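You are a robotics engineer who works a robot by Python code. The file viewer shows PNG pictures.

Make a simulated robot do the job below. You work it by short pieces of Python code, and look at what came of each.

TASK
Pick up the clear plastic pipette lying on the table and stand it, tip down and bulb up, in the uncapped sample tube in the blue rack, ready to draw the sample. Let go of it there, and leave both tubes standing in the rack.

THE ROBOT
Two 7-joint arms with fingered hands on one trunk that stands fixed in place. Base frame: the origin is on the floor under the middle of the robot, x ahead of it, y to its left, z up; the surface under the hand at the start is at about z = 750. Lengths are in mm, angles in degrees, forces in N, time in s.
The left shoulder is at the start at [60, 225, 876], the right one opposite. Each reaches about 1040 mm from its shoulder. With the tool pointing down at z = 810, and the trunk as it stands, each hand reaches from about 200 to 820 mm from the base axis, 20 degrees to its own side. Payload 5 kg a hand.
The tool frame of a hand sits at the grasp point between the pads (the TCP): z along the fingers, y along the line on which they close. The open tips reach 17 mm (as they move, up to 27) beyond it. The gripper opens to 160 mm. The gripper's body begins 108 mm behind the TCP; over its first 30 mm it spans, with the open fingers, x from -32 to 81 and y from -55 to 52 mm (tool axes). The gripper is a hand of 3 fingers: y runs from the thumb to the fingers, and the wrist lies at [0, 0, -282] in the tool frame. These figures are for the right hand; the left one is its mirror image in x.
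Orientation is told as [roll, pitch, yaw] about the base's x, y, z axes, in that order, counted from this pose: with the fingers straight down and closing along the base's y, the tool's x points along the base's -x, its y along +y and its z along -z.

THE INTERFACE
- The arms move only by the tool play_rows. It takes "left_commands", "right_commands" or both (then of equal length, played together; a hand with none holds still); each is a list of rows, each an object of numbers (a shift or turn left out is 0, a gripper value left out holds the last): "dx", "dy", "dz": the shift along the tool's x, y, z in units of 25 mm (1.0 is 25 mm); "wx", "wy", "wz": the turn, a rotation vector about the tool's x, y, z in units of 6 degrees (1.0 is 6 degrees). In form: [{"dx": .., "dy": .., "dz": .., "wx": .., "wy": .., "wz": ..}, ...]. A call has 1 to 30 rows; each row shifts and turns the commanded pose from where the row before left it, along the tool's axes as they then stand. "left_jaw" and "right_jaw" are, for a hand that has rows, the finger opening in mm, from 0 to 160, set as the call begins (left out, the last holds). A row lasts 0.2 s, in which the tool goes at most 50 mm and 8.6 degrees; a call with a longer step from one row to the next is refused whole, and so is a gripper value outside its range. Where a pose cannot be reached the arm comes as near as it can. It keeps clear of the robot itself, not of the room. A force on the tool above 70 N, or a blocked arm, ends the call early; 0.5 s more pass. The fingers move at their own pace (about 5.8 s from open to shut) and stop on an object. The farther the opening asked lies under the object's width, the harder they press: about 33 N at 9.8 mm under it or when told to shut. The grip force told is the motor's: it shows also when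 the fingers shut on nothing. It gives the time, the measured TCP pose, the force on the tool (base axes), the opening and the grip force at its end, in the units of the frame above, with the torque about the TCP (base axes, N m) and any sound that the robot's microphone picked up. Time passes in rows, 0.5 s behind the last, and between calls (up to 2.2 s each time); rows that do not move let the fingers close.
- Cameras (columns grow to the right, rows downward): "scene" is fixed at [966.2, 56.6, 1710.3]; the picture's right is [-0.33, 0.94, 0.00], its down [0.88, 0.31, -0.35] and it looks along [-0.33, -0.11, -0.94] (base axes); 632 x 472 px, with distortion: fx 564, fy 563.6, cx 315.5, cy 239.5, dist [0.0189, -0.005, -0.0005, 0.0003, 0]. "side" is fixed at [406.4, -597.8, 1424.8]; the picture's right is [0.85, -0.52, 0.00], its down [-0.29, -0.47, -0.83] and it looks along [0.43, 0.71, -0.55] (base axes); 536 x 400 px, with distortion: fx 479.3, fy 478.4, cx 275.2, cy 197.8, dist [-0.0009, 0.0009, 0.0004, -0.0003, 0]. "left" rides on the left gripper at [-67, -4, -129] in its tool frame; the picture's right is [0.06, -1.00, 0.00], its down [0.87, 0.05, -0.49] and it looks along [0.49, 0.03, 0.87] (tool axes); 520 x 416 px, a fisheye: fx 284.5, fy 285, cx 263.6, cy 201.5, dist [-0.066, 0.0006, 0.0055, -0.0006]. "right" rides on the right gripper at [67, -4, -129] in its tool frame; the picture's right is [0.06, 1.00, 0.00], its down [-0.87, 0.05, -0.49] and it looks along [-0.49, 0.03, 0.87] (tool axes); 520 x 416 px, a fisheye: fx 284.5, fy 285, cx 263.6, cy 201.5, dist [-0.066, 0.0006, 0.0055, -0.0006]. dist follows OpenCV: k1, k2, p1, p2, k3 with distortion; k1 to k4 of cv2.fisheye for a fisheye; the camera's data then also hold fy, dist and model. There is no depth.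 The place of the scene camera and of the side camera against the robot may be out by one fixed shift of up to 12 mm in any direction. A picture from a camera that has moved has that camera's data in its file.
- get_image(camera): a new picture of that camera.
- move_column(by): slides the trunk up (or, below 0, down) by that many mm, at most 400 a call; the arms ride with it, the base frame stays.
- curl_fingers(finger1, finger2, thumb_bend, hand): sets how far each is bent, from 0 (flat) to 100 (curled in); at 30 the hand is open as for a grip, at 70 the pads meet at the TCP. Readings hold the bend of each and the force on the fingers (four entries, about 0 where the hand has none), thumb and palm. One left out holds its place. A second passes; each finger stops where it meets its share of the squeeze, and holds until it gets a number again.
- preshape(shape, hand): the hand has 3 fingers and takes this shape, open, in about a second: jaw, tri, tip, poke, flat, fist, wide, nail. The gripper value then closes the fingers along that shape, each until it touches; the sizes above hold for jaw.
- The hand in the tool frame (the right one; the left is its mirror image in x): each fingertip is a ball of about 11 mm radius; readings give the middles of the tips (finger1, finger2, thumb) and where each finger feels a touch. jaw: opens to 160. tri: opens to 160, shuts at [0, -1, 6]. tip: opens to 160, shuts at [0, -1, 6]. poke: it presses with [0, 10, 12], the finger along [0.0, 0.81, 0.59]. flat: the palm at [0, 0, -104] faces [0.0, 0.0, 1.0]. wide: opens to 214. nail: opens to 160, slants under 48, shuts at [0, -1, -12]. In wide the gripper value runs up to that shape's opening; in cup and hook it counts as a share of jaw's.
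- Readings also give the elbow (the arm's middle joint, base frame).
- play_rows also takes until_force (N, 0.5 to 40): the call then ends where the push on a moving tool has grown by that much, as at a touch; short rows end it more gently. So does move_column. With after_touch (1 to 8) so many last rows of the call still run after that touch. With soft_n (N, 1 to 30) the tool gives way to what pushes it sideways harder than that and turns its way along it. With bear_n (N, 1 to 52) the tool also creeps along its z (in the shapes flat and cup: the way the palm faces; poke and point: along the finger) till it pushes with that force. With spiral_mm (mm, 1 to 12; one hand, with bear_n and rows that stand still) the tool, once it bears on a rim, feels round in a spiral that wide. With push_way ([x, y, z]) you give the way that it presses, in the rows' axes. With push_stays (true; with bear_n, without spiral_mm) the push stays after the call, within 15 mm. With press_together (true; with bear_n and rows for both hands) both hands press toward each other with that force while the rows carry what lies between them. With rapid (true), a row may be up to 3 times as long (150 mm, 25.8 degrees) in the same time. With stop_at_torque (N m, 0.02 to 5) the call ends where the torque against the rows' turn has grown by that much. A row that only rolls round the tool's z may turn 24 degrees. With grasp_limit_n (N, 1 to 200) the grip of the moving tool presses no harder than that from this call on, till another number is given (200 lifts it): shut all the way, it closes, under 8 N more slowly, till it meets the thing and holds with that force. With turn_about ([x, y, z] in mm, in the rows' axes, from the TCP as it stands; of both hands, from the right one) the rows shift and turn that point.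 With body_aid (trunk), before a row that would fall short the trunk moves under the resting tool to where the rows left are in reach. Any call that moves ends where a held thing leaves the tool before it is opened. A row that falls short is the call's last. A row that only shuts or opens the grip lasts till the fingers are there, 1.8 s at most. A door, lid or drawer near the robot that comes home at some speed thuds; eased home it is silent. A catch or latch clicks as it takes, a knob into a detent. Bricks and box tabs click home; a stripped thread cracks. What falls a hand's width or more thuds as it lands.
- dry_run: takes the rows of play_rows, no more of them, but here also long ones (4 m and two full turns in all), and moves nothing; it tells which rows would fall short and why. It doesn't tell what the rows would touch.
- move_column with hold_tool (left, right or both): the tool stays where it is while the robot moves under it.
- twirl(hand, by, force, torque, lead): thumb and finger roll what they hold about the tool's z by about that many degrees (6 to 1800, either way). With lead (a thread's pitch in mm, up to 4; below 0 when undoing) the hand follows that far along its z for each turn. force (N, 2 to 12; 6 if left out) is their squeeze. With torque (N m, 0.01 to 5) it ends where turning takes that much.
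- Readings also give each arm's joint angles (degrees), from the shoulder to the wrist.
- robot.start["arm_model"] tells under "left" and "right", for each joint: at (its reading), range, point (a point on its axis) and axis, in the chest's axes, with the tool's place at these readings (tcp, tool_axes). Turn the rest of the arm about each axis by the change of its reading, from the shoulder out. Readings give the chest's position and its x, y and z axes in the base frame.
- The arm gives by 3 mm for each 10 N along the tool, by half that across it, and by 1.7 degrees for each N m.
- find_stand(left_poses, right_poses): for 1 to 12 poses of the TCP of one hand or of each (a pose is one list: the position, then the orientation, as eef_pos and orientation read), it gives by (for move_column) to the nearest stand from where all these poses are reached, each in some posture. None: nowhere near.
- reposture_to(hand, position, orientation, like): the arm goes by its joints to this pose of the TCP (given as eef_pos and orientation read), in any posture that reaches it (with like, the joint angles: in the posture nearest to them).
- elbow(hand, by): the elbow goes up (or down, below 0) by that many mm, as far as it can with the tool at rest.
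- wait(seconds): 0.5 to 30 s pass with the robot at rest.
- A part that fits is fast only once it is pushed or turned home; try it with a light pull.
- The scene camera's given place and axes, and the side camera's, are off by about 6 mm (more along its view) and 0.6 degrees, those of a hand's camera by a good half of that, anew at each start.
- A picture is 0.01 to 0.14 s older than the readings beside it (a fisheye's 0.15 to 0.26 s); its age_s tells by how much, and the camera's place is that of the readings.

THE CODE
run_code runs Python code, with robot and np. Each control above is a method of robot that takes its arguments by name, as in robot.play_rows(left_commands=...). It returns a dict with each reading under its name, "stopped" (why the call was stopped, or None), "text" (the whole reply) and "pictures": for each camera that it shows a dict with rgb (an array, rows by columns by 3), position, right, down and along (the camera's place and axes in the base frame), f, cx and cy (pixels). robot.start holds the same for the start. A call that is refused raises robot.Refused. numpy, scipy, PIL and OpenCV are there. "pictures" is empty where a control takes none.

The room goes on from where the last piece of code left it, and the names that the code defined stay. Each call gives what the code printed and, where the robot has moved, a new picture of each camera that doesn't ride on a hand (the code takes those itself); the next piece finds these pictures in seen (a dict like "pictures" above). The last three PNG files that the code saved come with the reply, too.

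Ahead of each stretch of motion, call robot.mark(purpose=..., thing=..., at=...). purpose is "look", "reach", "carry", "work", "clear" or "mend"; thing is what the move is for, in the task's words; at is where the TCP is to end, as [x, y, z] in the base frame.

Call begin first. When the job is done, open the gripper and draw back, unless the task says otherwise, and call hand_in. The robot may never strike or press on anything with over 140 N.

Request:
begin()

```text
The code runs in /workdir/runs/start0.
time_s: 0.0
left_eef_pos: [572.2, 174.3, 1070.1]
left_orientation: [0.1, 0.0, -0.1]
left_force: [-0.1, -0.2, 0.1]
left_torque: [-0.03, -0.01, -0.02]
left_width: 160.0
left_gripper_force: 0.0
left_shape: jaw
left_bend: [30.0, 30.0, 30.0]
left_finger forces: [0.0, 0.1, 0.1, 0.1, 0.2, 0.0]
left_fingertips: [[-15.1, 91.6, 6.1], [15.3, 91.6, 6.2], [1.2, -91.7, 4.9]]
left_joint angles: [-29.1, 26.1, -12.0, 56.8, -61.5, 130.4, 58.1]
left_elbow: [249.4, 252.0, 1231.8]
right_eef_pos: [556.5, -242.3, 1096.2]
right_orientation: [0.0, 0.0, 0.0]
right_force: [0.0, 0.2, -0.3]
right_torque: [-0.03, 0.0, 0.03]
right_width: 159.8
right_gripper_force: 0.2
right_shape: jaw
right_bend: [30.0, 30.0, 30.0]
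right_finger forces: [0.1, 0.0, 0.1, 0.0, 0.0, 0.0]
right_fingertips: [[14.8, 89.7, 7.5], [-15.0, 89.9, 6.9], [-0.4, -91.7, 5.1]]
right_joint angles: [-17.4, 21.9, -0.1, 54.9, -73.3, 138.9, -131.4]
right_elbow: [235.9, -296.2, 1232.0]
trunk travel left (down, up): [-264.0, 326.0]
chest position: [0.7, -0.7, 875.2]
chest axes: [[1.0, -0.0002, -0.0001], [0.0002, 1.0, 0.0], [0.0001, 0.0, 1.0]]
at 0 s; pictures: scene, side
```

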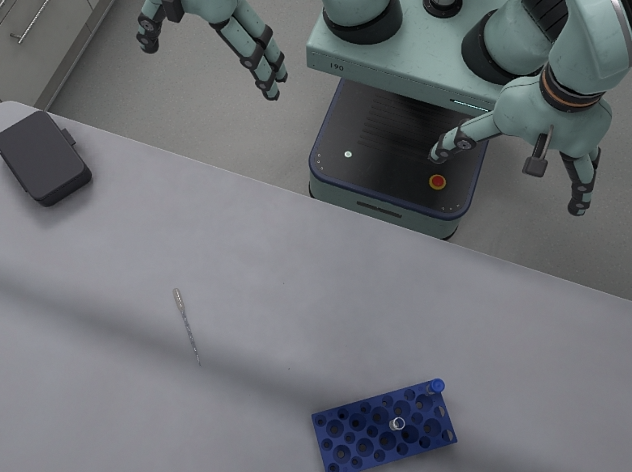

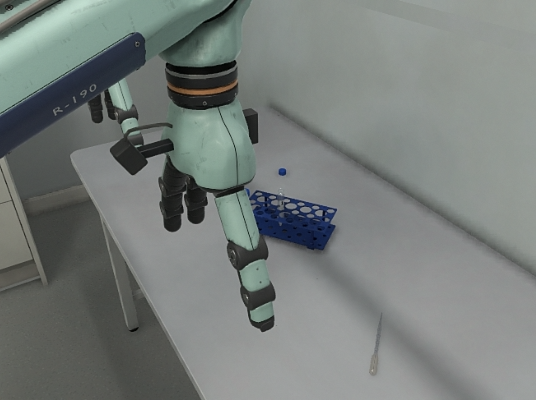

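```python
import numpy as np, cv2, json
from PIL import Image
print(robot.start.keys())
P=robot.start['pictures']
for k,v in P.items():
    print(k,{a:(b if a!='rgb' else b.shape) for a,b in v.items()})
print(json.dumps(robot.start['arm_model'],default=str))
def crop(img,x0,y0,x1,y1,s,name):
    c=img[y0:y1,x0:x1]
    c=cv2.resize(c,None,fx=s,fy=s,interpolation=cv2.INTER_CUBIC)
    Image.fromarray(c).save(name); return c
crop(P['scene']['rgb'],140,275,240,380,8,'a.png')
crop(P['scene']['rgb'],300,360,470,472,6,'b.png')
crop(P['side']['rgb'],230,150,350,260,8,'c.png')
```

```text
dict_keys(['stopped', 'text', 'time_s', 'left_eef_pos', 'left_orientation', 'left_force', 'left_torque', 'left_width', 'left_gripper_force', 'left_shape', 'left_bend', 'left_finger forces', 'left_fingertips', 'left_joint angles', 'left_elbow', 'right_eef_pos', 'right_orientation', 'right_force', 'right_torque', 'right_width', 'right_gripper_force', 'right_shape', 'right_bend', 'right_finger forces', 'right_fingertips', 'right_joint angles', 'right_elbow', 'trunk travel left (down, up)', 'chest position', 'chest axes', 'pictures', 'arm_model'])
scene {'position': array([ 966.2,   56.6, 1710.3]), 'right': array([-0.3278,  0.9447,  0.    ]), 'down': array([ 0.8848,  0.3071, -0.3504]), 'along': array([-0.3311, -0.1149, -0.9366]), 'f': 564.0, 'cx': 315.5, 'cy': 239.5, 'fy': 563.6, 'dist': array([ 0.0189, -0.005 , -0.0005,  0.0003,  0.    ]), 'model': 'radial', 'age_s': 0.069, 'rgb': (472, 632, 3)}
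right {'position': array([ 490.8, -247.7, 1224.9]), 'right': array([-6.220e-02,  9.981e-01,  2.000e-04]), 'down': array([0.8692, 0.054 , 0.4916]), 'along': array([ 0.4906,  0.0308, -0.8708]), 'f': 284.5, 'cx': 263.6, 'cy': 201.5, 'fy': 285.0, 'dist': array([-0.066 ,  0.0006,  0.0055, -0.0006]), 'model': 'fisheye', 'age_s': 0.217, 'rgb': (416, 520, 3)}
left {'position': array([ 639.6,  168.9, 1200.4]), 'right': array([-6.370e-02, -9.979e-01, -2.000e-04]), 'down': array([-0.869 ,  0.0553,  0.4918]), 'along': array([-0.4908,  0.0314, -0.8707]), 'f': 284.5, 'cx': 263.6, 'cy': 201.5, 'fy': 285.0, 'dist': array([-0.066 ,  0.0006,  0.0055, -0.0006]), 'model': 'fisheye', 'age_s': 0.233, 'rgb': (416, 520, 3)}
side {'position': array([ 406.4, -597.8, 1424.8]), 'right': array([ 0.8529, -0.522 ,  0.    ]), 'down': array([-0.2888, -0.4719, -0.833 ]), 'along': array([ 0.4349,  0.7105, -0.5532]), 'f': 479.3, 'cx': 275.2, 'cy': 197.8, 'fy': 478.4, 'dist': array([-0.0009,  0.0009,  0.0004, -0.0003,  0.    ]), 'model': 'radial', 'age_s': 0.063, 'rgb': (400, 536, 3)}
{"left": {"at": [-29.07, 26.06, -11.96, 56.77, -61.45, 130.36, 58.12], "range": [[-129.0, 129.0], [-84.0, 118.0], [-147.0, 147.0], [2.0, 147.0], [-164.0, 164.0], [-164.0, 164.0], [-172.0, 172.0]], "point": [[59.9, 166.3, -160.3], [59.9, 224.8, 0.1], [106.2, 237.8, 110.6], [247.9, 253.3, 356.0], [347.8, 235.8, 419.3], [573.0, 173.9, 475.9], [573.0, 173.9, 405.9]], "axis": [[-0.0001, 0.3429, 0.9394], [0.486, 0.821, -0.2997], [-0.3838, -0.1075, -0.9171], [0.3127, 0.9194, -0.2387], [-0.9371, 0.2575, -0.2355], [-0.4573, 0.7354, 0.5001], [-0.0001, 0.0001, 1.0]], "slides": [false, false, false, false, false, false, false], "tcp": [573.0, 173.9, 194.2], "tool_axes": [[-1.0, 0.0001, -0.0001], [0.0001, 1.0, -0.0001], [0.0001, -0.0001, -1.0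]]}, "right": {"at": [-17.37, 21.86, -0.08, 54.87, -73.26, 138.88, -131.36], "range": [[-129.0, 129.0], [-84.0, 118.0], [-147.0, 147.0], [2.0, 147.0], [-164.0, 164.0], [-164.0, 164.0], [-172.0, 172.0]], "point": [[59.9, -166.2, -160.3], [59.9, -224.8, 0.1], [102.7, -250.6, 109.7], [237.1, -295.6, 355.7], [333.6, -289.3, 426.0], [556.9, -242.8, 501.6], [556.9, -242.8, 431.6]], "axis": [[0.0001, 0.3429, -0.9394], [-0.2985, 0.8966, 0.3272], [0.3553, -0.2138, 0.91], [-0.2973, 0.8971, 0.3269], [0.9293, 0.1932, 0.3149], [0.5725, 0.6499, -0.4998], [0.0001, 0.0004, -1.0]], "slides": [false, false, false, false, false, false, false], "tcp": [557.0, -242.7, 219.9], "tool_axes": [[-1.0, 0.0005, -0.0001], [0.0005, 1.0, 0.0004], [0.0001, 0.0004, -1.0]]}}
at 0 s; pictures: a.png, b.png, c.png
```

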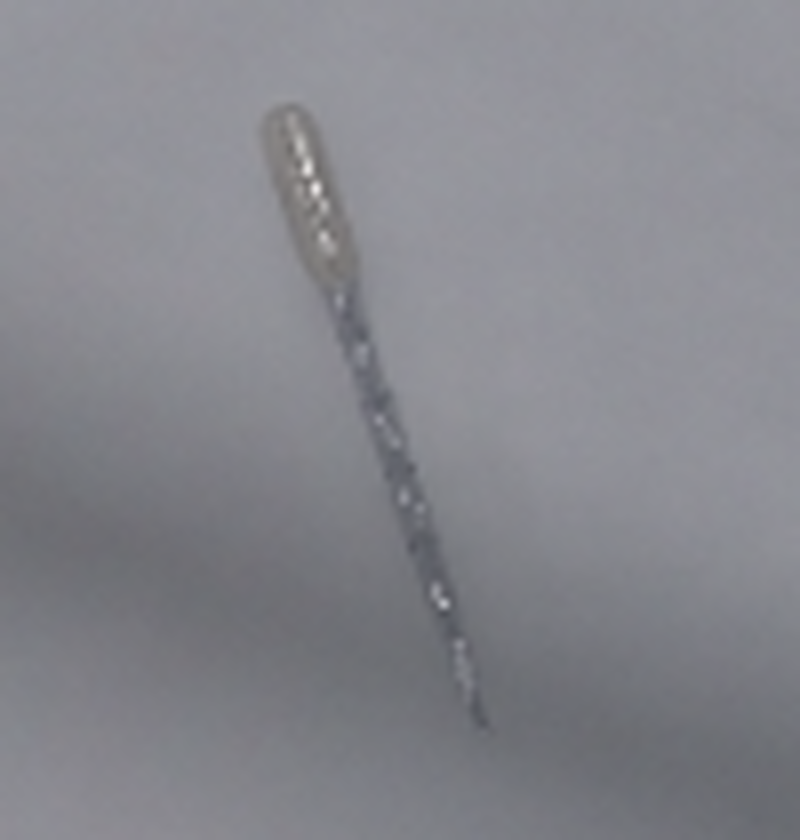

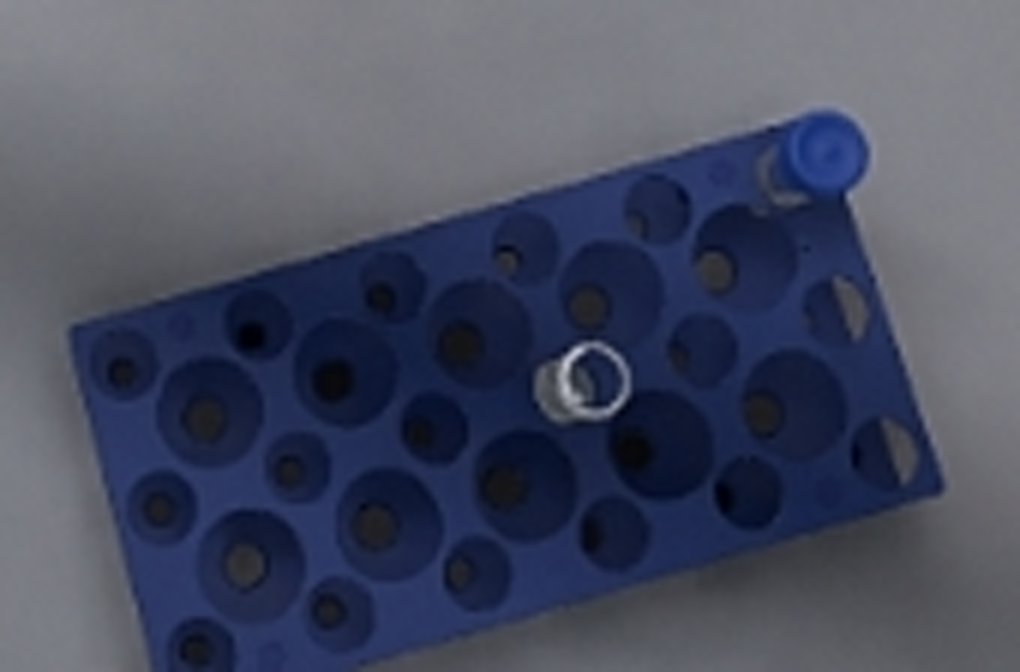

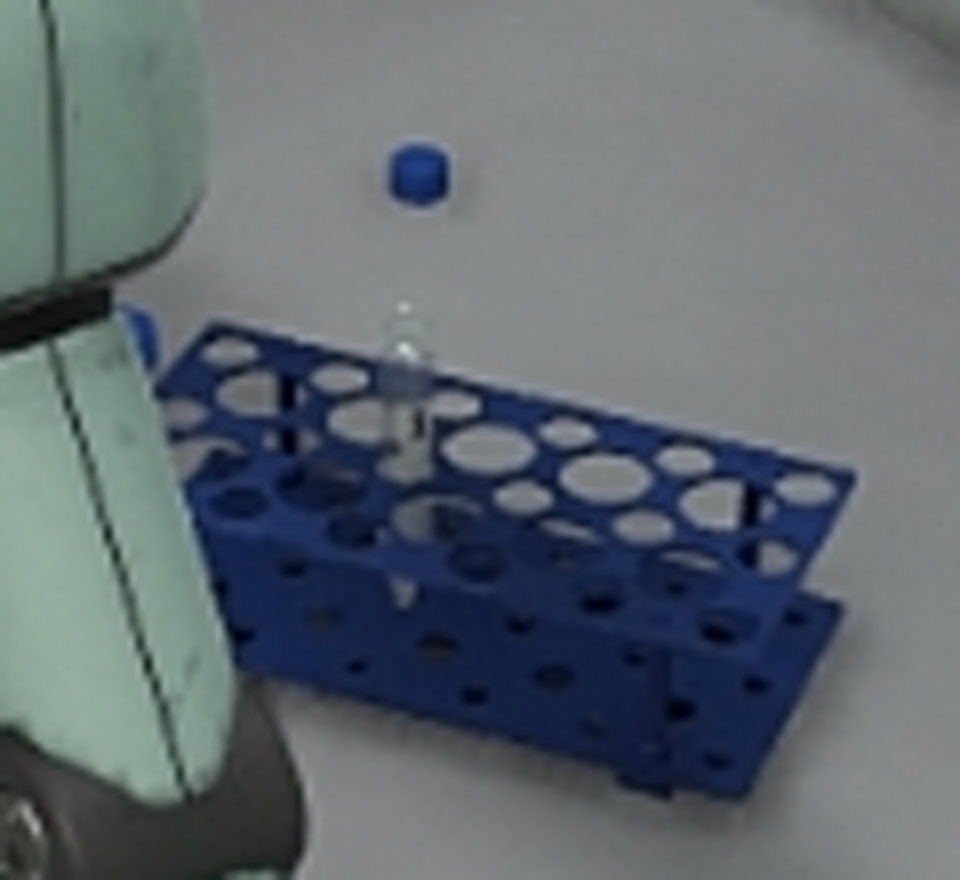

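```python
crop(P['side']['rgb'],340,300,420,390,9,'a.png')
crop(P['right']['rgb'],0,0,520,416,2,'b.png')
crop(P['left']['rgb'],0,0,520,416,2,'c.png')
```

```text
at 0 s; pictures: a.png, b.png, c.png
```

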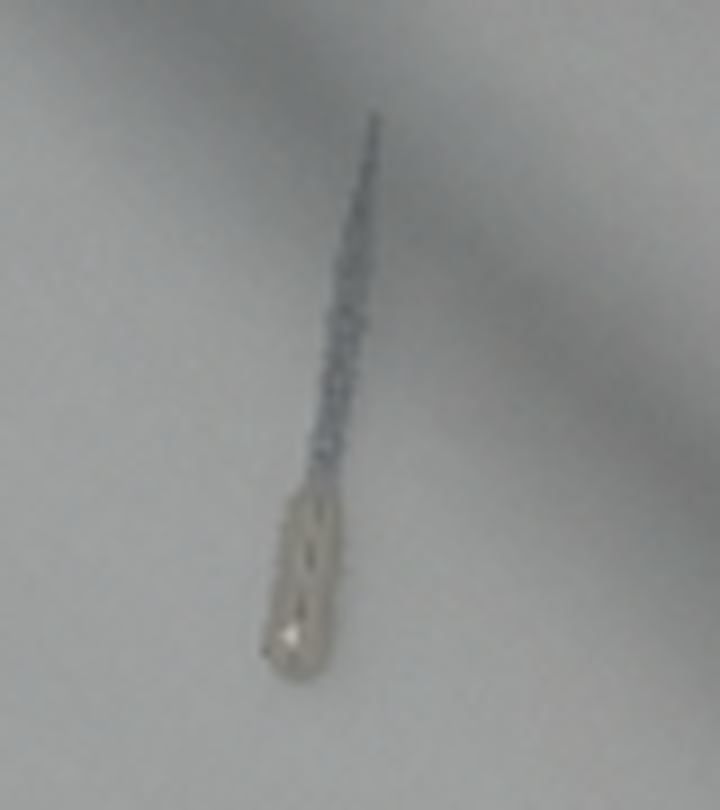

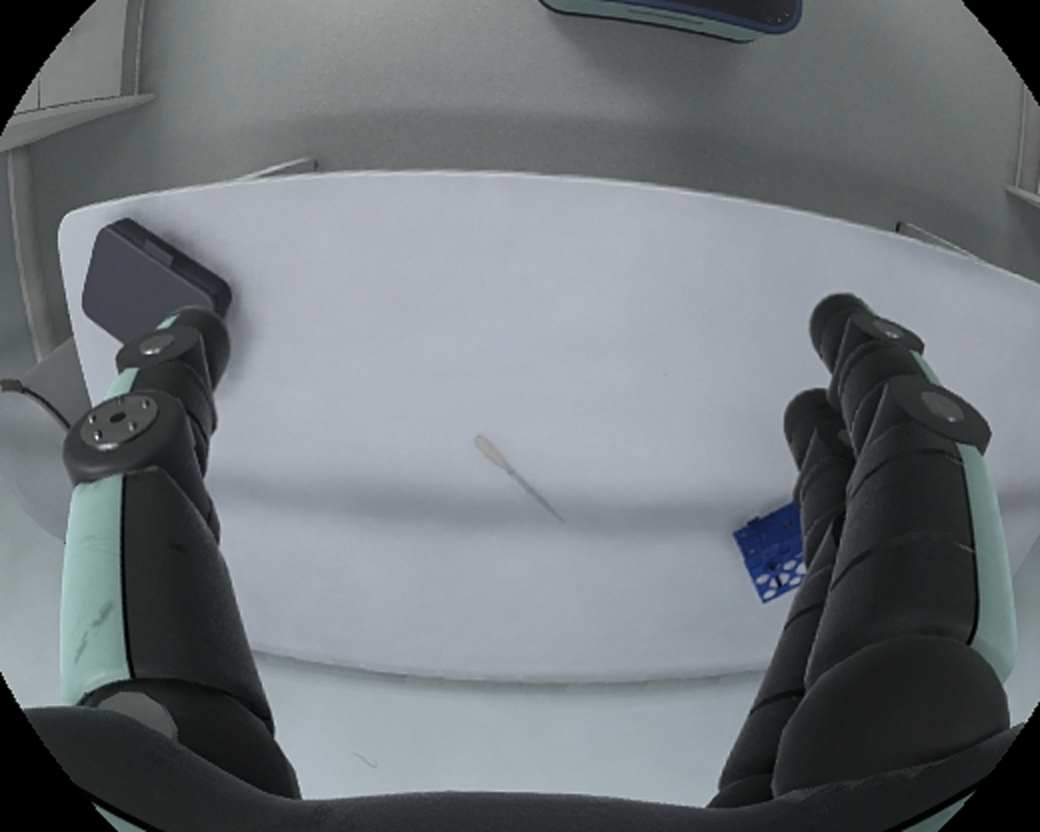

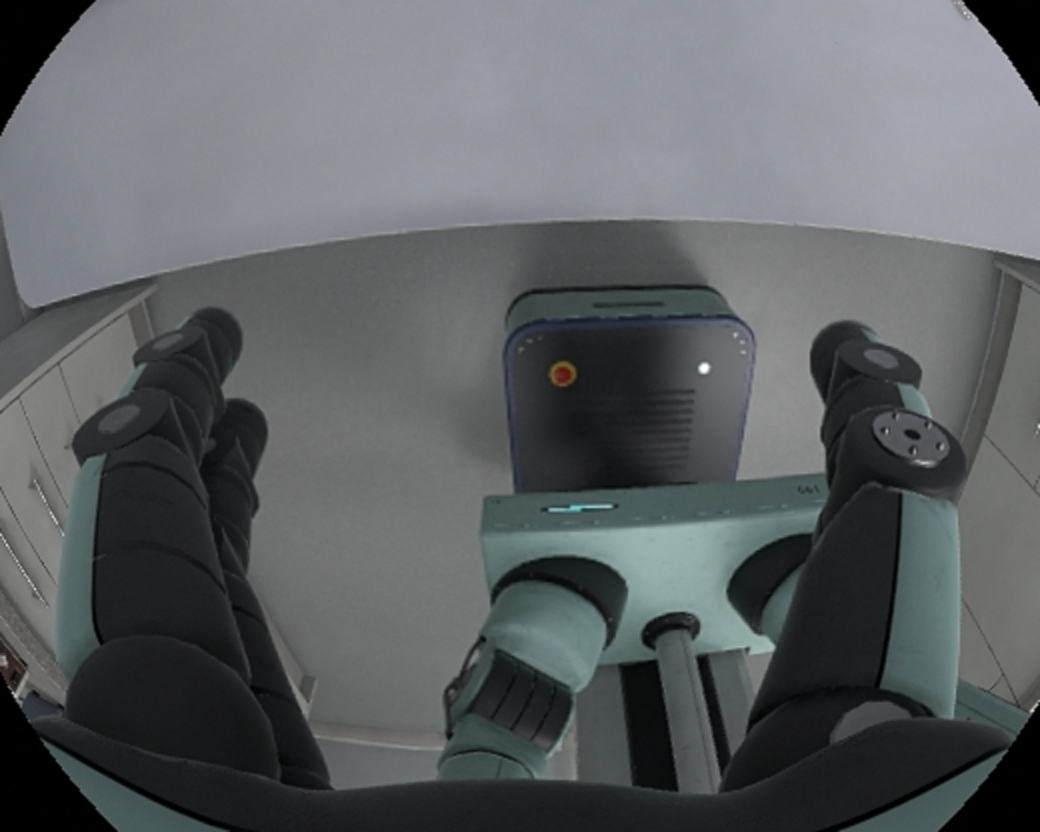

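```python
from scipy.spatial.transform import Rotation as Rot
from scipy.optimize import least_squares
def KD(c):
    return np.array([[c['f'],0,c['cx']],[0,c['fy'],c['cy']],[0,0,1.]]), np.array(c['dist'],float)
def Rc(c):
    M=np.array([c['right'],c['down'],c['along']],float).T
    u,_,vt=np.linalg.svd(M); return u@vt
def ray(c,uv):
    K,D=KD(c); p=np.array(uv,float).reshape(1,1,2)
    if c['model']=='fisheye': n=cv2.fisheye.undistortPoints(p,K,D)
    else: n=cv2.undistortPoints(p,K,D)
    d=Rc(c)@np.array([n[0,0,0],n[0,0,1],1.]); return np.array(c['position'],float), d/np.linalg.norm(d)
def proj(c,X):
    K,D=KD(c); X=np.atleast_2d(np.array(X,float)); Y=((X-c['position'])@Rc(c)).reshape(-1,1,3)
    if c['model']=='fisheye': p,_=cv2.fisheye.projectPoints(Y,np.zeros(3),np.zeros(3),K,D)
    else: p,_=cv2.projectPoints(Y,np.zeros(3),np.zeros(3),K,D)
    return p.reshape(-1,2).squeeze()
def onz(c,uv,z):
    o,d=ray(c,uv); return o+d*(z-o[2])/d[2]
def tri(obs):
    A=np.zeros((3,3));b=np.zeros(3);R=[]
    for c,uv in obs:
        o,d=ray(c,uv);M=np.eye(3)-np.outer(d,d);A+=M;b+=M@o;R.append((o,M))
    X=np.linalg.solve(A,b); return X,[round(float(np.linalg.norm(M@(X-o))),1) for o,M in R]
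def unc(x0,y0,s,u,v): return (x0+(u+.5)/s-.5,y0+(v+.5)/s-.5)
np.set_printoptions(precision=2,suppress=True)
sc,si,ri=P['scene'],P['side'],P['right']
bulb=[(sc,unc(140,275,8,283,101)),(si,unc(340,300,9,295,682)),(ri,unc(0,0,2,476,436))]
tip=[(sc,unc(140,275,8,485,730)),(si,unc(340,300,9,376,112)),(ri,unc(0,0,2,564,521))]
neck=[(sc,unc(140,275,8,339,290)),(si,unc(340,300,9,320,487)),(ri,unc(0,0,2,506,467))]
for n,o in (('bulb',bulb),('neck',neck),('tip',tip)):
    print(n,tri(o),tri(o[:2]),[onz(c,uv,755) for c,uv in o])
mouth=[(sc,unc(300,360,6,594,379)),(si,unc(230,150,8,405,322))]
print(tri(mouth))
c1=[(sc,unc(300,360,6,70,328)),(si,unc(230,150,8,757,662))]
c2=[(sc,unc(300,360,6,945,490)),(si,unc(230,150,8,214,321))]
print(tri(c1),tri(c2))
crop(ri['rgb'],225,205,295,275,12,'a.png')
crop(ri['rgb'],355,240,415,310,12,'b.png')
```

```text
bulb (array([ 793.19, -269.76,  757.76]), [6.5, 3.9, 9.6]) (array([ 794.21, -264.08,  755.86]), [0.7, 0.7]) [array([ 793.55, -263.88,  755.  ]), array([ 795.26, -264.09,  755.  ]), array([ 795.3 , -279.61,  755.  ])]
neck (array([ 827.44, -239.74,  757.6 ]), [5.2, 4.5, 8.9]) (array([ 827.88, -234.57,  755.47]), [0.6, 0.6]) [array([ 828.26, -235.15,  755.  ]), array([ 827.68, -233.93,  755.  ]), array([ 830.86, -248.53,  755.  ])]
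tip (array([ 902.53, -173.01,  752.92]), [4.2, 5.5, 8.8]) (array([ 902.97, -167.91,  753.18]), [1.3, 1.3]) [array([ 904.05, -168.39,  755.  ]), array([ 900.56, -168.28,  755.  ]), array([ 900.46, -182.19,  755.  ])]
(array([887.7 , 160.26, 849.13]), [3.7, 3.7])
(array([917.29,  34.36, 801.35]), [1.9, 1.9]) (array([879.95, 257.03, 799.14]), [3.4, 3.4])
at 0 s; pictures: a.png, b.png
```

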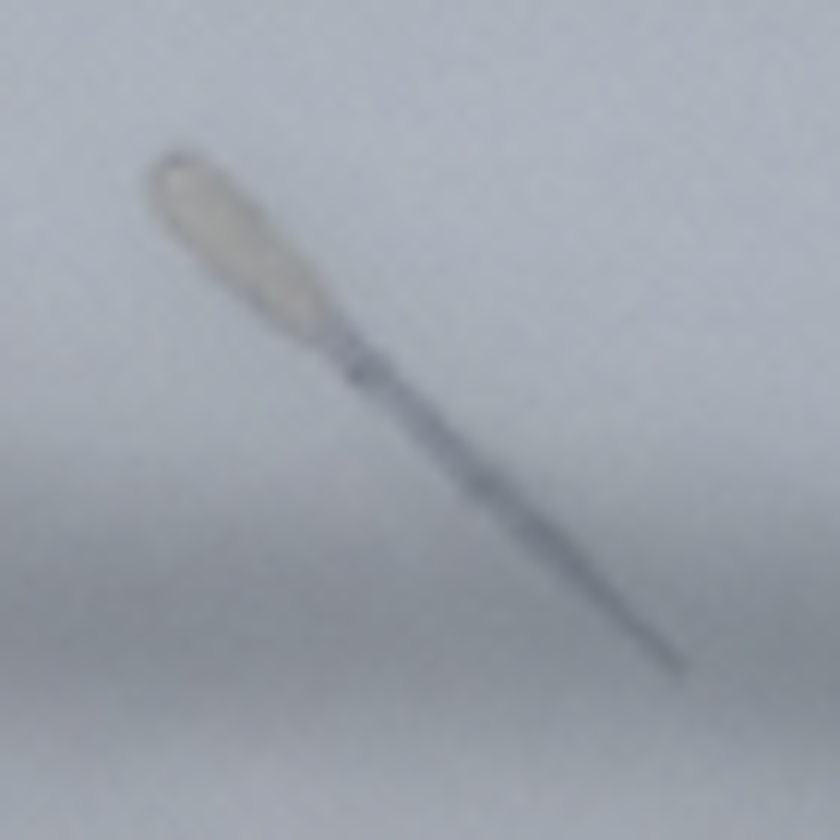

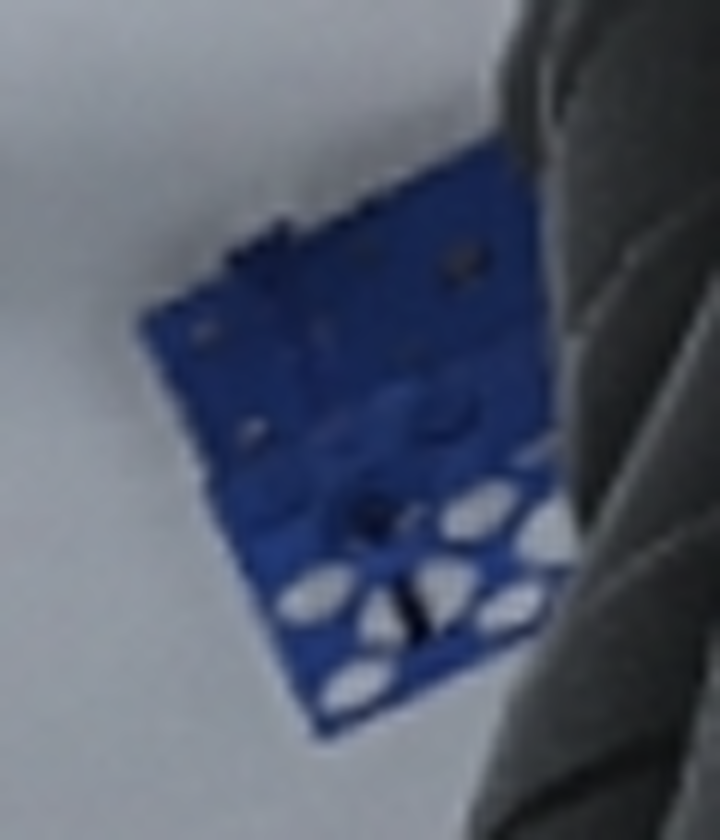

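```python
R0=np.diag([-1.,1,-1])
def o2R(o): return Rot.from_euler('xyz',o,degrees=True).as_matrix()@R0
def R2o(R): return Rot.from_matrix(R@R0.T).as_euler('xyz',degrees=True)
def rv(ax,deg): 
    ax=np.array(ax,float); return Rot.from_rotvec(ax/np.linalg.norm(ax)*np.radians(deg)).as_matrix()
def rows_from(poses,p0,Ra):
    rows=[];p=np.array(p0,float);R=Ra
    for q,S in poses:
        d=R.T@(np.array(q)-p)/25; w=np.degrees(Rot.from_matrix(R.T@S).as_rotvec())/6
        rows.append(dict(dx=float(d[0]),dy=float(d[1]),dz=float(d[2]),wx=float(w[0]),wy=float(w[1]),wz=float(w[2])))
        p=np.array(q,float);R=S
    return rows
AM=robot.start['arm_model']['right']
CH=np.array(robot.start['chest position'])
def fk(q,col=0,full=False):
    R=np.eye(3);t=np.zeros(3);pts=[]
    for i in range(7):
        a=np.array(AM['axis'][i]);p=np.array(AM['point'][i])
        pts.append(R@p+t+CH+[0,0,col])
        Ri=rv(a,q[i]-AM['at'][i]); t=t+R@(p-Ri@p); R=R@Ri
    T=R@np.array(AM['tcp'])+t+CH+[0,0,col]; S=R@np.array(AM['tool_axes']).T
    return (T,S,pts) if full else (T,S)
lo,hi=np.array(AM['range']).T
def ik(p,R,q0,col=0):
    def f(q):
        T,S=fk(q,col); return np.r_[T-p,np.degrees(Rot.from_matrix(R.T@S).as_rotvec())*5,0.01*(q-q0)]
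    s=least_squares(f,np.clip(q0,lo+.01,hi-.01),bounds=(lo,hi)); return s.x,np.linalg.norm(s.fun[:6])
def Rfin(h,el=0):
    z=np.array([np.cos(np.radians(h)),np.sin(np.radians(h)),0]);x=np.array([0,0,1.]);y=np.cross(z,x)
    return np.array([x,y,z]).T@rv([0,1,0],-el)
p0=np.array(robot.start['right_eef_pos']);Ra=o2R(robot.start['right_orientation'])
G=np.array([811,-257,752.])
for tilt in (0,3,5,8):
    Rg=o2R([0,0,42])@rv([0,1,0],-tilt)
    print('tilt',tilt,Rg[:,2],robot.find_stand(right_poses=[list(G)+list(R2o(Rg))])['text'])
    print(robot.dry_run(right_commands=rows_from([(G+[0,0,80],Rg),(G,Rg)],p0,Ra))['text'])
    for col in (0,100,170): print(col,ik(G,Rg,np.array(AM['at']),col),ik(G+[0,0,60],Rg,np.array(AM['at']),col))
```

```text
tilt 0 [ 0.  0. -1.] by: None
right hand would fall short: row 1, 2 (row 1: joint 7 at its end (1 is at the shoulder); short by 67.0 mm and 7.0 degrees; the last pose is in reach with the trunk moved by 50.0 mm; with body_aid the robot looks for a place from which the rows are in reach)
right fingertips at the last pose, as now bent (base frame): [[740.0, -201.0, 745.0], [763.0, -180.0, 745.0], [873.0, -326.0, 747.0]]
0 (array([  -1.66,   72.4 ,    2.52,   11.85,  -61.95,  117.19, -171.28]), np.float64(6.148534042993404)) (array([  -0.7 ,   68.24,   26.41,   13.13,  -88.13,  123.18, -172.  ]), np.float64(16.818341734997702))
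100 (array([   3.47,   73.16,   13.07,   25.93,  -63.47,   99.62, -157.6 ]), np.float64(0.006228522510658586)) (array([  -0.06,   75.19,    7.86,   12.  ,  -65.34,  114.07, -169.06]), np.float64(0.9278629961280112))
170 (array([   5.93,   77.14,   14.79,   28.39,  -62.74,   91.56, -152.91]), np.float64(0.0041753698592125)) (array([   3.89,   73.5 ,   13.42,   26.77,  -63.3 ,   98.17, -156.63]), np.float64(0.005521672451332658))
tilt 3 [ 0.04  0.04 -1.  ] by: None
right hand would fall short: row 1, 2 (row 1: joint 7 at its end (1 is at the shoulder); short by 43.0 mm and 5.0 degrees; another posture of the arm reaches the last pose; with body_aid the robot looks for a place from which the rows are in reach)
right fingertips at the last pose, as now bent (base frame): [[740.0, -200.0, 744.0], [763.0, -180.0, 746.0], [873.0, -326.0, 747.0]]
0 (array([   0.63,   68.53,   11.09,   19.72,  -64.25,  110.5 , -165.55]), np.float64(0.015946892625509895)) (array([  -0.36,   68.13,   24.13,   12.32,  -83.05,  121.57, -172.  ]), np.float64(9.393062808510681))
100 (array([   6.09,   68.67,   16.26,   35.56,  -61.32,   91.37, -151.7 ]), np.float64(0.0018178549340830566)) (array([   3.27,   66.92,   14.09,   29.62,  -62.27,  100.45, -157.76]), np.float64(0.00391322931820226))
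170 (array([   8.51,   73.18,   17.62,   37.11,  -61.3 ,   84.1 , -147.82]), np.float64(0.0016620368265384325)) (array([   6.49,   69.18,   16.52,   36.08,  -61.27,   90.15, -150.98]), np.float64(0.0017322833316957794))
tilt 5 [ 0.06  0.06 -1.  ] by: None
right hand would fall short: row 1 (row 1: joint 7 at its end (1 is at the shoulder); short by 23.0 mm and 3.0 degrees; another posture of the arm reaches the last pose; with body_aid the robot looks for a place from which the rows are in reach)
right fingertips at the last pose, as now bent (base frame): [[741.0, -200.0, 744.0], [763.0, -180.0, 746.0], [873.0, -326.0, 747.0]]
0 (array([   2.7 ,   64.09,   14.19,   29.17,  -61.75,  102.71, -159.43]), np.float64(0.00410949569944337)) (array([  -0.55,   67.79,   17.48,   12.09,  -74.35,  119.84, -172.  ]), np.float64(4.469238224479347))
100 (array([   7.72,   66.54,   17.96,   40.21,  -60.09,   86.95, -148.97]), np.float64(0.0015383796053902866)) (array([   5.  ,   64.19,   16.14,   35.43,  -60.57,   95.18, -154.14]), np.float64(0.0018246340224402314))
170 (array([  10.14,   71.24,   19.21,   41.49,  -60.47,   79.95, -145.34]), np.float64(0.0017884053713416804)) (array([   8.11,   67.1 ,   18.19,   40.64,  -60.1 ,   85.8 , -148.31]), np.float64(0.0015771608060673767))
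tilt 8 [ 0.1   0.09 -0.99] by: None
every row is in reach
right fingertips at the last pose, as now bent (base frame): [[741.0, -200.0, 743.0], [763.0, -180.0, 747.0], [874.0, -325.0, 747.0]]
0 (array([   5.32,   60.18,   17.2 ,   37.51,  -58.92,   94.91, -154.24]), np.float64(0.001490412875956695)) (array([   1.08,   62.07,   13.28,   23.65,  -61.91,  109.21, -164.59]), np.float64(0.008362761903277765))
100 (array([  10.11,   63.98,   20.24,   45.97,  -58.41,   81.02, -145.72]), np.float64(0.002119222882056209)) (array([   7.46,   61.11,   18.67,   42.12,  -58.3 ,   88.56, -150.17]), np.float64(0.0016292559559811888))
170 (array([  12.53,   68.91,   21.39,   46.98,  -59.35,   74.34, -142.36]), np.float64(0.0024030798873881467)) (array([  10.5 ,   64.59,   20.44,   46.33,  -58.51,   79.94, -145.13]), np.float64(0.0021788980110729133))
at 0 s; pictures: scene, side
```

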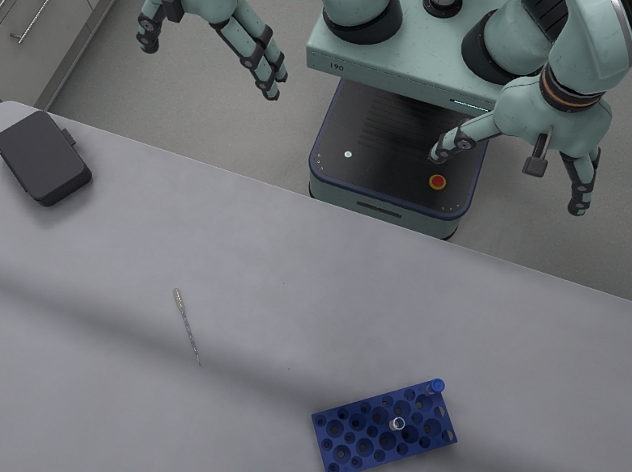

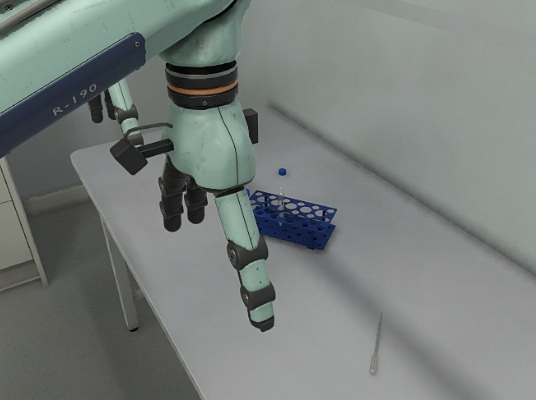

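```python
def Rhpr(h,t,r):
    # heading h, tilt t from straight down toward the heading, roll r about tool z
    return o2R([0,0,h])@rv([0,1,0],-t)@rv([0,0,1],r)
print(Rhpr(50,90,180),Rfin(50))
M=np.array([888,155,852.])
for col in (100,150):
  for h in (35,50,65):
    q,_=ik(G,Rhpr(42,2,0),np.array(AM['at']),col)
    print('col',col,'h',h)
    A=G+[-10,0,60];B=M+[-30,-40,170]
    for s in np.linspace(0,1,21):
        R=Rhpr(42+(h-42)*s,2+88*s,180*s)
        q,e=ik(A+(B-A)*s,R,q,col)
        if round(s*20)%4==0: print(round(s,2),q,round(e,1),fk(q,col,True)[2][3])
    for dz in (140,100,60,30):
        q,e=ik(M+[0,0,dz],R,q,col);print(dz,q,round(e,1),fk(q,col,True)[2][3])
```

```text
[[ 0.    0.77  0.64]
 [ 0.   -0.64  0.77]
 [ 1.    0.   -0.  ]] [[ 0.    0.77  0.64]
 [ 0.   -0.64  0.77]
 [ 1.    0.    0.  ]]
col 100 h 35
0.0 [   3.82   64.47   14.79   35.06  -62.55   98.44 -154.91] 0.0 [ 439.08 -287.62 1100.78]
0.2 [  7.25  52.08  21.35  59.19 -48.    69.18 -99.45] 0.0 [ 398.8  -327.31 1170.51]
0.4 [  7.07  45.01  21.59  74.81 -32.39  40.73 -53.14] 0.0 [ 369.62 -336.53 1209.89]
0.6 [  4.28  42.38  20.27  85.58 -11.04  12.3  -17.9 ] 0.0 [ 358.45 -327.04 1227.93]
0.8 [ 10.01  48.68  35.52  90.77   8.58 -14.01   5.11] 0.0 [ 382.15 -340.02 1190.57]
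1.0 [ 16.96  69.08  60.81  88.51   7.31 -34.2   26.81] 0.0 [ 435.81 -342.78 1066.41]
140 [ 11.4   75.87  59.67  78.2    3.35 -31.46  26.01] 0.0 [ 453.73 -294.95 1034.19]
100 [ 13.16  80.45  60.65  78.14  -1.81 -32.37  26.87] 0.0 [ 457.08 -296.29 1000.49]
60 [ 14.71  85.1   61.44  77.38  -7.33 -32.65  27.8 ] 0.0 [ 457.87 -295.77  966.54]
30 [ 15.77  88.64  61.99  76.34 -11.79 -32.45  28.63] 0.0 [ 456.78 -294.12  941.03]
col 100 h 50
0.0 [   3.82   64.47   14.79   35.06  -62.55   98.44 -154.91] 0.0 [ 439.08 -287.62 1100.78]
0.2 [   7.66   52.71   22.06   57.91  -47.99   70.71 -103.65] 0.0 [ 400.87 -328.24 1166.38]
0.4 [  9.62  46.95  25.11  71.35 -31.49  45.85 -63.45] 0.0 [ 376.44 -345.26 1196.09]
0.6 [ 11.81  46.35  30.07  79.78 -10.63  23.37 -34.94] 0.0 [ 371.78 -354.63 1197.42]
0.8 [ 18.49  54.9   46.71  83.03   8.99   5.47 -18.56] 0.0 [ 395.74 -374.44 1143.65]
1.0 [22.52 76.22 71.17 79.63 16.94 -4.68 -9.15] 0.0 [ 437.78 -363.66 1013.86]
140 [ 16.12  82.07  70.23  68.9   14.36  -1.29 -11.65] 0.0 [ 454.67 -311.23  989.2 ]
100 [ 17.86  87.17  72.51  68.84  11.34  -1.21 -14.46] 0.0 [ 454.35 -310.92  952.92]
60 [ 19.29  92.2   74.48  68.01   8.3   -0.32 -17.45] 0.0 [ 451.43 -307.87  917.84]
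30 [ 20.15  95.92  75.86  66.87   6.02   0.87 -19.84] 0.0 [ 447.73 -303.82  892.62]
col 100 h 65
0.0 [   3.82   64.47   14.79   35.06  -62.55   98.44 -154.91] 0.0 [ 439.08 -287.62 1100.78]
0.2 [   7.99   53.38   22.69   56.52  -48.04   72.36 -107.89] 0.0 [ 403.11 -328.7  1162.06]
0.4 [ 11.28  49.18  27.78  67.21 -31.22  51.78 -73.38] 0.0 [ 384.26 -349.86 1181.75]
0.6 [ 14.76  50.65  34.79  72.   -11.37  36.52 -49.73] 0.0 [ 386.15 -363.37 1169.86]
0.8 [ 17.78  58.63  45.73  71.05   8.03  28.8  -34.77] 0.0 [ 409.1  -366.76 1121.7 ]
1.0 [ 15.83  71.14  55.79  62.87  23.55  31.07 -23.22] 0.0 [ 441.82 -333.1  1052.31]
140 [  8.15  77.89  52.62  49.04  20.78  35.9  -23.18] 0.0 [ 458.63 -270.75 1024.  ]
100 [  9.58  81.48  53.87  48.95  20.52  35.92 -26.92] 0.0 [ 460.86 -271.66  997.76]
60 [ 10.55  85.23  54.72  47.79  19.97  36.74 -30.48] 0.0 [ 461.75 -269.13  971.18]
30 [ 10.96  88.13  55.1   46.16  19.38  37.91 -33.02] 0.0 [ 461.5  -264.79  951.29]
col 150 h 35
0.0 [   6.12   66.24   16.4    39.4   -61.88   91.28 -150.16] 0.0 [ 442.23 -297.34 1135.03]
0.2 [  9.39  54.67  22.09  62.35 -48.62  62.96 -96.26] 0.0 [ 406.84 -334.92 1201.35]
0.4 [  8.86  48.03  21.64  77.47 -33.31  34.58 -50.74] 0.0 [ 381.73 -341.78 1240.25]
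0.6 [  6.58  46.11  21.14  87.65 -11.1    6.42 -17.67] 0.0 [ 374.75 -332.77 1254.76]
0.8 [ 13.47  54.08  38.26  92.09   6.26 -18.69   4.36] 0.0 [ 399.93 -350.9  1204.11]
1.0 [ 19.73  75.97  62.91  88.95   2.42 -35.69  24.83] 0.0 [ 443.09 -347.37 1066.31]
140 [ 14.06  82.51  62.33  78.01  -2.38 -32.24  24.6 ] 0.0 [ 457.55 -297.35 1035.85]
100 [ 15.57  87.22  63.12  77.08  -8.1  -32.22  25.51] 0.0 [ 457.19 -296.18 1001.63]
60 [ 16.92  92.01  63.92  75.43 -14.38 -31.58  26.67] 0.0 [ 454.23 -293.02  967.56]
30 [ 17.82  95.67  64.62  73.7  -19.6  -30.69  27.81] 0.0 [ 450.3  -289.25  942.21]
col 150 h 50
0.0 [   6.12   66.24   16.4    39.4   -61.88   91.28 -150.16] 0.0 [ 442.23 -297.34 1135.03]
0.2 [   9.86   55.27   22.89   61.13  -48.58   64.48 -100.52] 0.0 [ 408.52 -336.25 1197.15]
0.4 [ 11.78  50.01  25.75  74.1  -32.59  39.9  -61.37] 0.0 [ 387.32 -352.56 1225.18]
0.6 [ 14.53  50.28  31.71  81.92 -12.09  18.12 -34.52] 0.0 [ 385.26 -363.95 1220.94]
0.8 [ 21.61  60.49  49.4   84.39   5.33   1.83 -19.08] 0.0 [ 408.   -385.27 1154.24]
1.0 [ 24.77  82.61  72.98  80.1   11.52  -5.09 -10.42] 0.0 [ 439.17 -365.   1017.5 ]
140 [ 18.24  88.41  72.98  68.7    8.64  -1.06 -13.2 ] 0.0 [ 453.86 -310.42  994.19]
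100 [ 19.6   93.45  74.95  67.68   5.58   0.03 -16.27] 0.0 [ 450.33 -306.69  959.31]
60 [ 20.64  98.42  76.84  65.86   2.55   1.9  -19.63] 0.0 [ 444.57 -300.22  926.2 ]
30 [ 21.19 102.08  78.29  63.94   0.31   3.83 -22.36] 0.0 [ 439.05 -293.53  902.89]
col 150 h 65
0.0 [   6.12   66.24   16.4    39.4   -61.88   91.28 -150.16] 0.0 [ 442.23 -297.34 1135.03]
0.2 [  10.25   55.92   23.63   59.8   -48.6    66.11 -104.81] 0.0 [ 410.36 -337.1  1192.8 ]
0.4 [ 13.67  52.23  28.86  70.07 -32.34  45.96 -71.6 ] 0.0 [ 393.79 -358.59 1210.01]
0.6 [ 17.65  54.58  36.92  74.28 -13.1   31.66 -49.64] 0.0 [ 396.74 -374.06 1191.99]
0.8 [ 20.9   63.75  48.91  72.55   4.97  25.5  -36.03] 0.0 [ 418.13 -377.35 1134.63]
1.0 [ 18.47  76.78  59.19  63.43  19.34  29.82 -25.26] 0.0 [ 446.36 -338.34 1061.31]
140 [ 10.41  83.19  56.48  48.76  16.73  35.46 -25.8 ] 0.0 [ 461.22 -272.73 1036.14]
100 [ 11.25  86.98  57.25  47.32  16.09  36.5  -29.35] 0.0 [ 461.46 -269.16 1009.59]
60 [ 11.58  90.9   57.68  44.67  15.23  38.42 -32.78] 0.0 [ 460.32 -261.65  983.37]
30 [ 11.41  93.93  57.8   41.72  14.45  40.54 -35.26] 0.0 [ 458.52 -252.88  964.08]
at 0 s; pictures: none, as the robot has not moved
```

```python
def show(r,keys=('stopped','time_s','right_eef_pos','right_orientation','right_force','right_torque','right_width','right_gripper_force','right_shape','right_bend','right_finger forces','right_fingertips','right_joint angles','right_elbow','chest position')):
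    for k in keys: print(k,r.get(k))
    for k in r:
        if k not in robot.start and not k.startswith('left'): print('*',k,r[k])
robot.mark(purpose='reach',thing='clear plastic pipette',at=[811,-268,752])
r=robot.move_column(by=140,hold_tool='right'); show(r)
r=robot.preshape(shape='nail',hand='right'); print(r['text'])
def pose(r): return np.array(r['right_eef_pos'],float),o2R(r['right_orientation'])
def ease(s): return s*s*(3-2*s)
def seg(p0,Ra,p1,Rb,n,via=None):
    w=Rot.from_matrix(Ra.T@Rb).as_rotvec();out=[]
    for i in range(1,n+1):
        s=ease(i/n)
        p=p0+(p1-p0)*s if via is None else (1-s)**2*p0+2*s*(1-s)*via+s*s*p1
        out.append((p,Ra@Rot.from_rotvec(w*s).as_matrix()))
    return out
p,R=pose(r)
H1=np.array([800,-270,850.]);RH1=Rhpr(42,2,0)
rows=rows_from(seg(p,R,H1,RH1,20,via=np.array([760,-268,1000.])),p,R)
print(robot.dry_run(right_commands=rows)['text'])
```

```text
stopped None
time_s 2.6
right_eef_pos [557.1, -243.2, 1094.9]
right_orientation [0.0, 0.1, -0.1]
right_force [-0.3, -0.4, 0.0]
right_torque [0.02, 0.02, 0.02]
right_width 159.9
right_gripper_force 0.0
right_shape jaw
right_bend [30.0, 30.0, 30.0]
right_finger forces [0.1, 0.1, 0.0, 0.1, 0.0, 0.0]
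right_fingertips [[15.0, 89.4, 5.7], [-14.7, 89.5, 6.6], [-0.4, -91.7, 5.1]]
right_joint angles [-9.4, 17.0, 3.6, 83.8, -52.2, 101.7, -105.6]
right_elbow [211.7, -328.2, 1376.1]
chest position [0.5, 0.2, 1016.5]
time_s: 3.5
left_eef_pos: [572.9, 175.2, 1209.4]
left_orientation: [0.1, 0.0, -0.1]
left_force: [0.7, -0.1, -0.8]
left_torque: [0.02, -0.01, 0.03]
left_width: 160.0
left_gripper_force: 0.0
left_shape: jaw
left_bend: [30.0, 30.0, 30.0]
left_finger forces: [0.0, 0.1, 0.1, 0.0, 0.0, 0.1]
left_fingertips: [[-15.1, 91.6, 6.1], [15.3, 91.6, 6.2], [1.2, -91.7, 4.9]]
left_joint angles: [-28.9, 26.1, -11.7, 56.7, -61.6, 130.4, 58.1]
left_elbow: [251.8, 251.2, 1371.1]
right_eef_pos: [557.2, -243.4, 1095.1]
right_orientation: [0.0, 0.0, 0.0]
right_force: [-0.3, 0.0, 0.1]
right_torque: [-0.01, -0.02, 0.02]
right_width: 159.9
right_gripper_force: 0.0
right_shape: nail
right_bend: [30.0, 30.0, 30.0]
right_finger forces: [0.0, 0.0, 0.1, 0.0, 0.1, 0.0]
right_fingertips: [[15.0, 89.4, 5.7], [-14.7, 89.5, 6.6], [-0.4, -91.7, 5.1]]
right_joint angles: [-9.4, 16.9, 3.6, 83.7, -52.2, 101.7, -105.7]
right_elbow: [211.7, -328.2, 1376.1]
trunk travel left (down, up): [-404.0, 186.0]
chest position: [0.5, 0.2, 1016.5]
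chest axes: [[1.0, 0.0, -0.0001], [0.0, 1.0, 0.0], [0.0001, 0.0, 1.0]]
every row is in reach
right fingertips at the last pose, as now bent (base frame): [[729.0, -212.0, 844.0], [751.0, -192.0, 845.0], [861.0, -338.0, 846.0]]
at 4 s; pictures: scene, side
```

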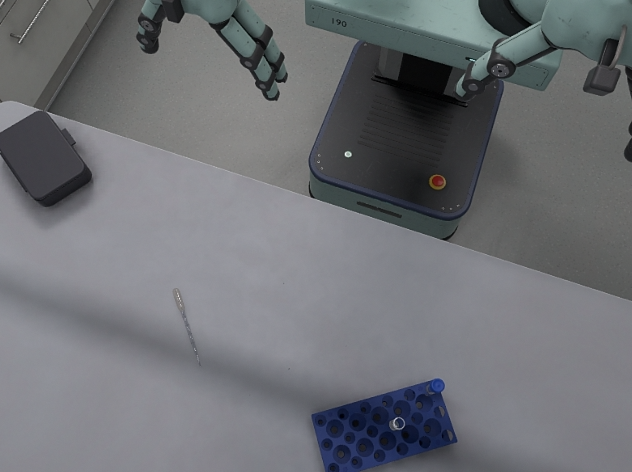

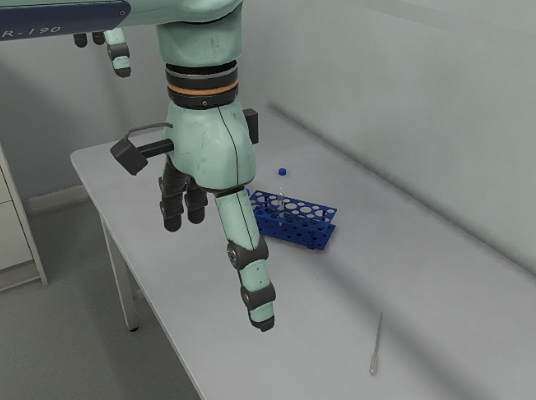

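```python
def snap(cam,n=4):
    ims=[];c=None
    for i in range(n):
        g=robot.get_image(camera=cam); c=dict(g['pictures'][cam]); ims.append(c['rgb'].astype(float))
    c['rgb']=np.clip(np.mean(ims[1:] if n>1 else ims,0)+.5,0,255).astype(np.uint8); c['reply']={k:v for k,v in g.items() if k!='pictures'}
    return c
LOG={}
def rec(name,r,cams=('right','scene','side'),n=4):
    LOG[name]={'r':r,**{c:snap(c,n) for c in cams}}; return LOG[name]
robot.mark(purpose='reach',thing='clear plastic pipette',at=[811,-268,752])
r=robot.play_rows(right_commands=rows,right_jaw=30); show(r)
CMD=(H1,RH1)
L=rec('h1',r,n=2)
print(L['right']['reply'])
crop(L['right']['rgb'],0,0,520,416,2,'a.png');
```

```text
stopped None
time_s 7.8
right_eef_pos [800.0, -268.6, 850.9]
right_orientation [0.2, -1.6, 41.9]
right_force [0.6, -0.9, 0.3]
right_torque [-0.02, 0.01, -0.01]
right_width 31.7
right_gripper_force 0.0
right_shape nail
right_bend [68.0, 68.0, 53.0]
right_finger forces [0.1, 0.1, 0.0, 0.0, 0.1, 0.0]
right_fingertips [[15.1, 26.1, -12.1], [-14.9, 25.7, -11.9], [-0.2, -27.8, -13.2]]
right_joint angles [2.2, 64.4, 6.0, 33.9, -54.3, 97.8, -157.9]
right_elbow [436.4, -283.5, 1142.1]
chest position [0.7, 0.1, 1016.5]
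* right joints allow a turn about the tool's z of [340.0, -10.0]
{'stopped': None, 'text': 'taken', 'taken': ''}
at 8 s; pictures: scene, side, a.png
```

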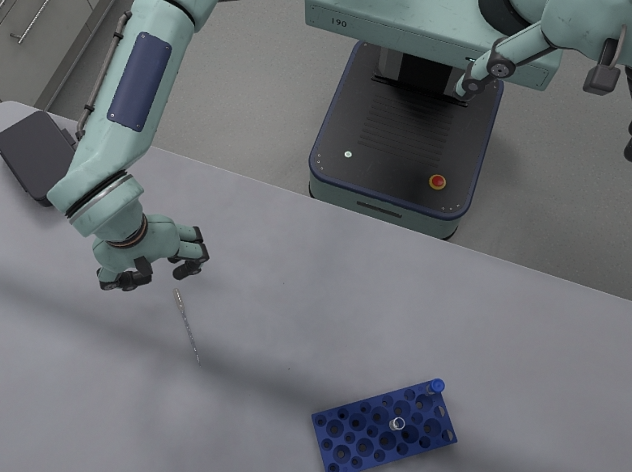

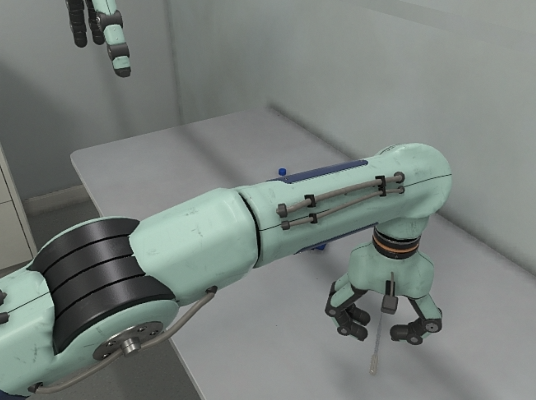

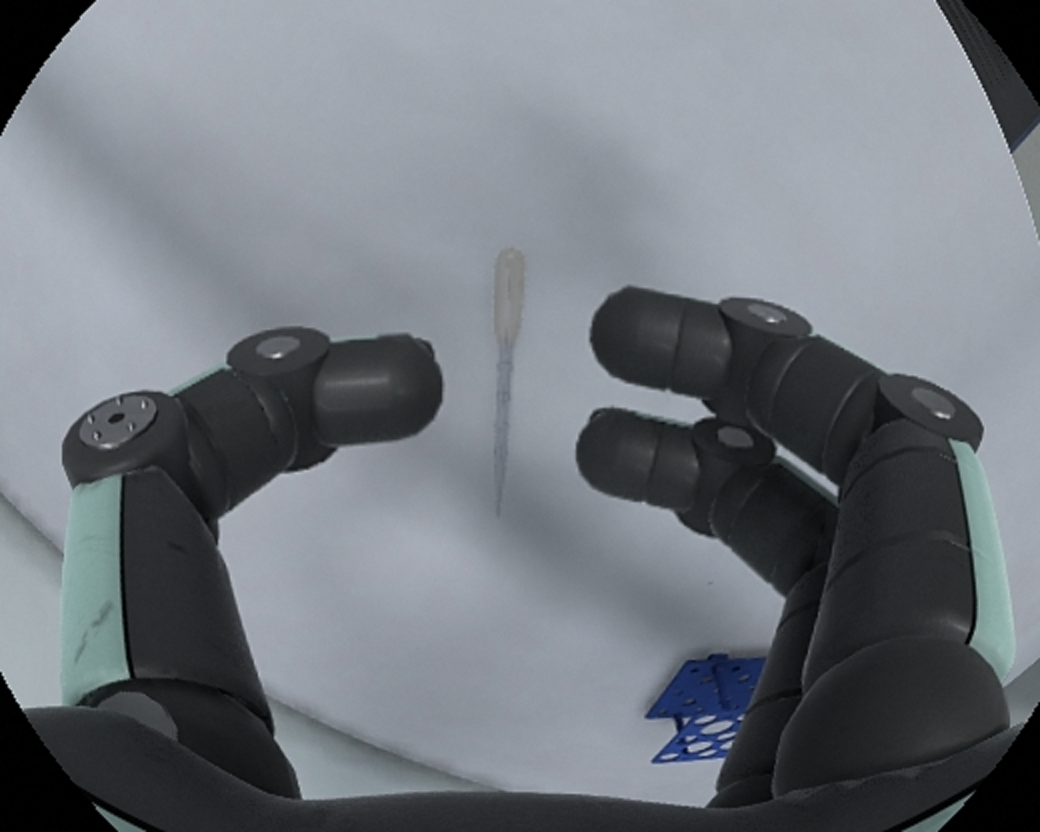

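```python
c=L['right']; print({a:b for a,b in c.items() if a!='rgb'})
def crop2(img,x0,y0,x1,y1,s,name,pts=(),lo=None,hi=None):
    c=img[y0:y1,x0:x1].astype(np.float32)
    c=cv2.resize(c,None,fx=s,fy=s,interpolation=cv2.INTER_CUBIC)
    a=np.percentile(c,0.3) if lo is None else lo; b=np.percentile(c,99.9) if hi is None else hi
    c=np.ascontiguousarray(np.clip((c-a)/(b-a)*255,0,255).astype(np.uint8))
    for q in pts:
        u=int(round((q[0]-x0+.5)*s-.5));v=int(round((q[1]-y0+.5)*s-.5)); cv2.circle(c,(u,v),2,(255,0,0),-1)
    Image.fromarray(c).save(name); return c
crop2(c['rgb'],225,115,290,270,7,'a.png')
p,R=pose(r)
pts=[]
for t in r['right_fingertips']:
    X=p+R@np.array(t); d=X-c['position']; d/=np.linalg.norm(d); e1=np.cross(d,[1,0,0]);e1/=np.linalg.norm(e1);e2=np.cross(d,e1)
    pts+= [proj(c,X)]+[proj(c,X+11*(np.cos(a)*e1+np.sin(a)*e2)) for a in np.linspace(0,6.28,24)]
crop2(c['rgb'],150,120,370,270,5,'b.png',pts,lo=0,hi=170)
print(R.T@(c['position']-p),R.T@Rc(c))
s2=L['side'];pts=[proj(s2,p+R@np.array(t)) for t in r['right_fingertips']]
crop2(s2['rgb'],315,270,455,390,7,'c.png',pts);
```

```text
{'position': array([ 750.3, -320.1,  979. ]), 'right': array([-0.71,  0.7 ,  0.  ]), 'down': array([0.6 , 0.61, 0.52]), 'along': array([ 0.36,  0.37, -0.85]), 'f': 284.5, 'cx': 263.6, 'cy': 201.5, 'fy': 285.0, 'dist': array([-0.07,  0.  ,  0.01, -0.  ]), 'model': 'fisheye', 'age_s': 0.217, 'reply': {'stopped': None, 'text': 'taken', 'taken': ''}}
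[  67.78   -4.69 -130.06] [[ 0.06 -0.87 -0.49]
 [ 1.    0.05  0.03]
 [ 0.   -0.49  0.87]]
at 8 s; pictures: a.png, b.png, c.png
```

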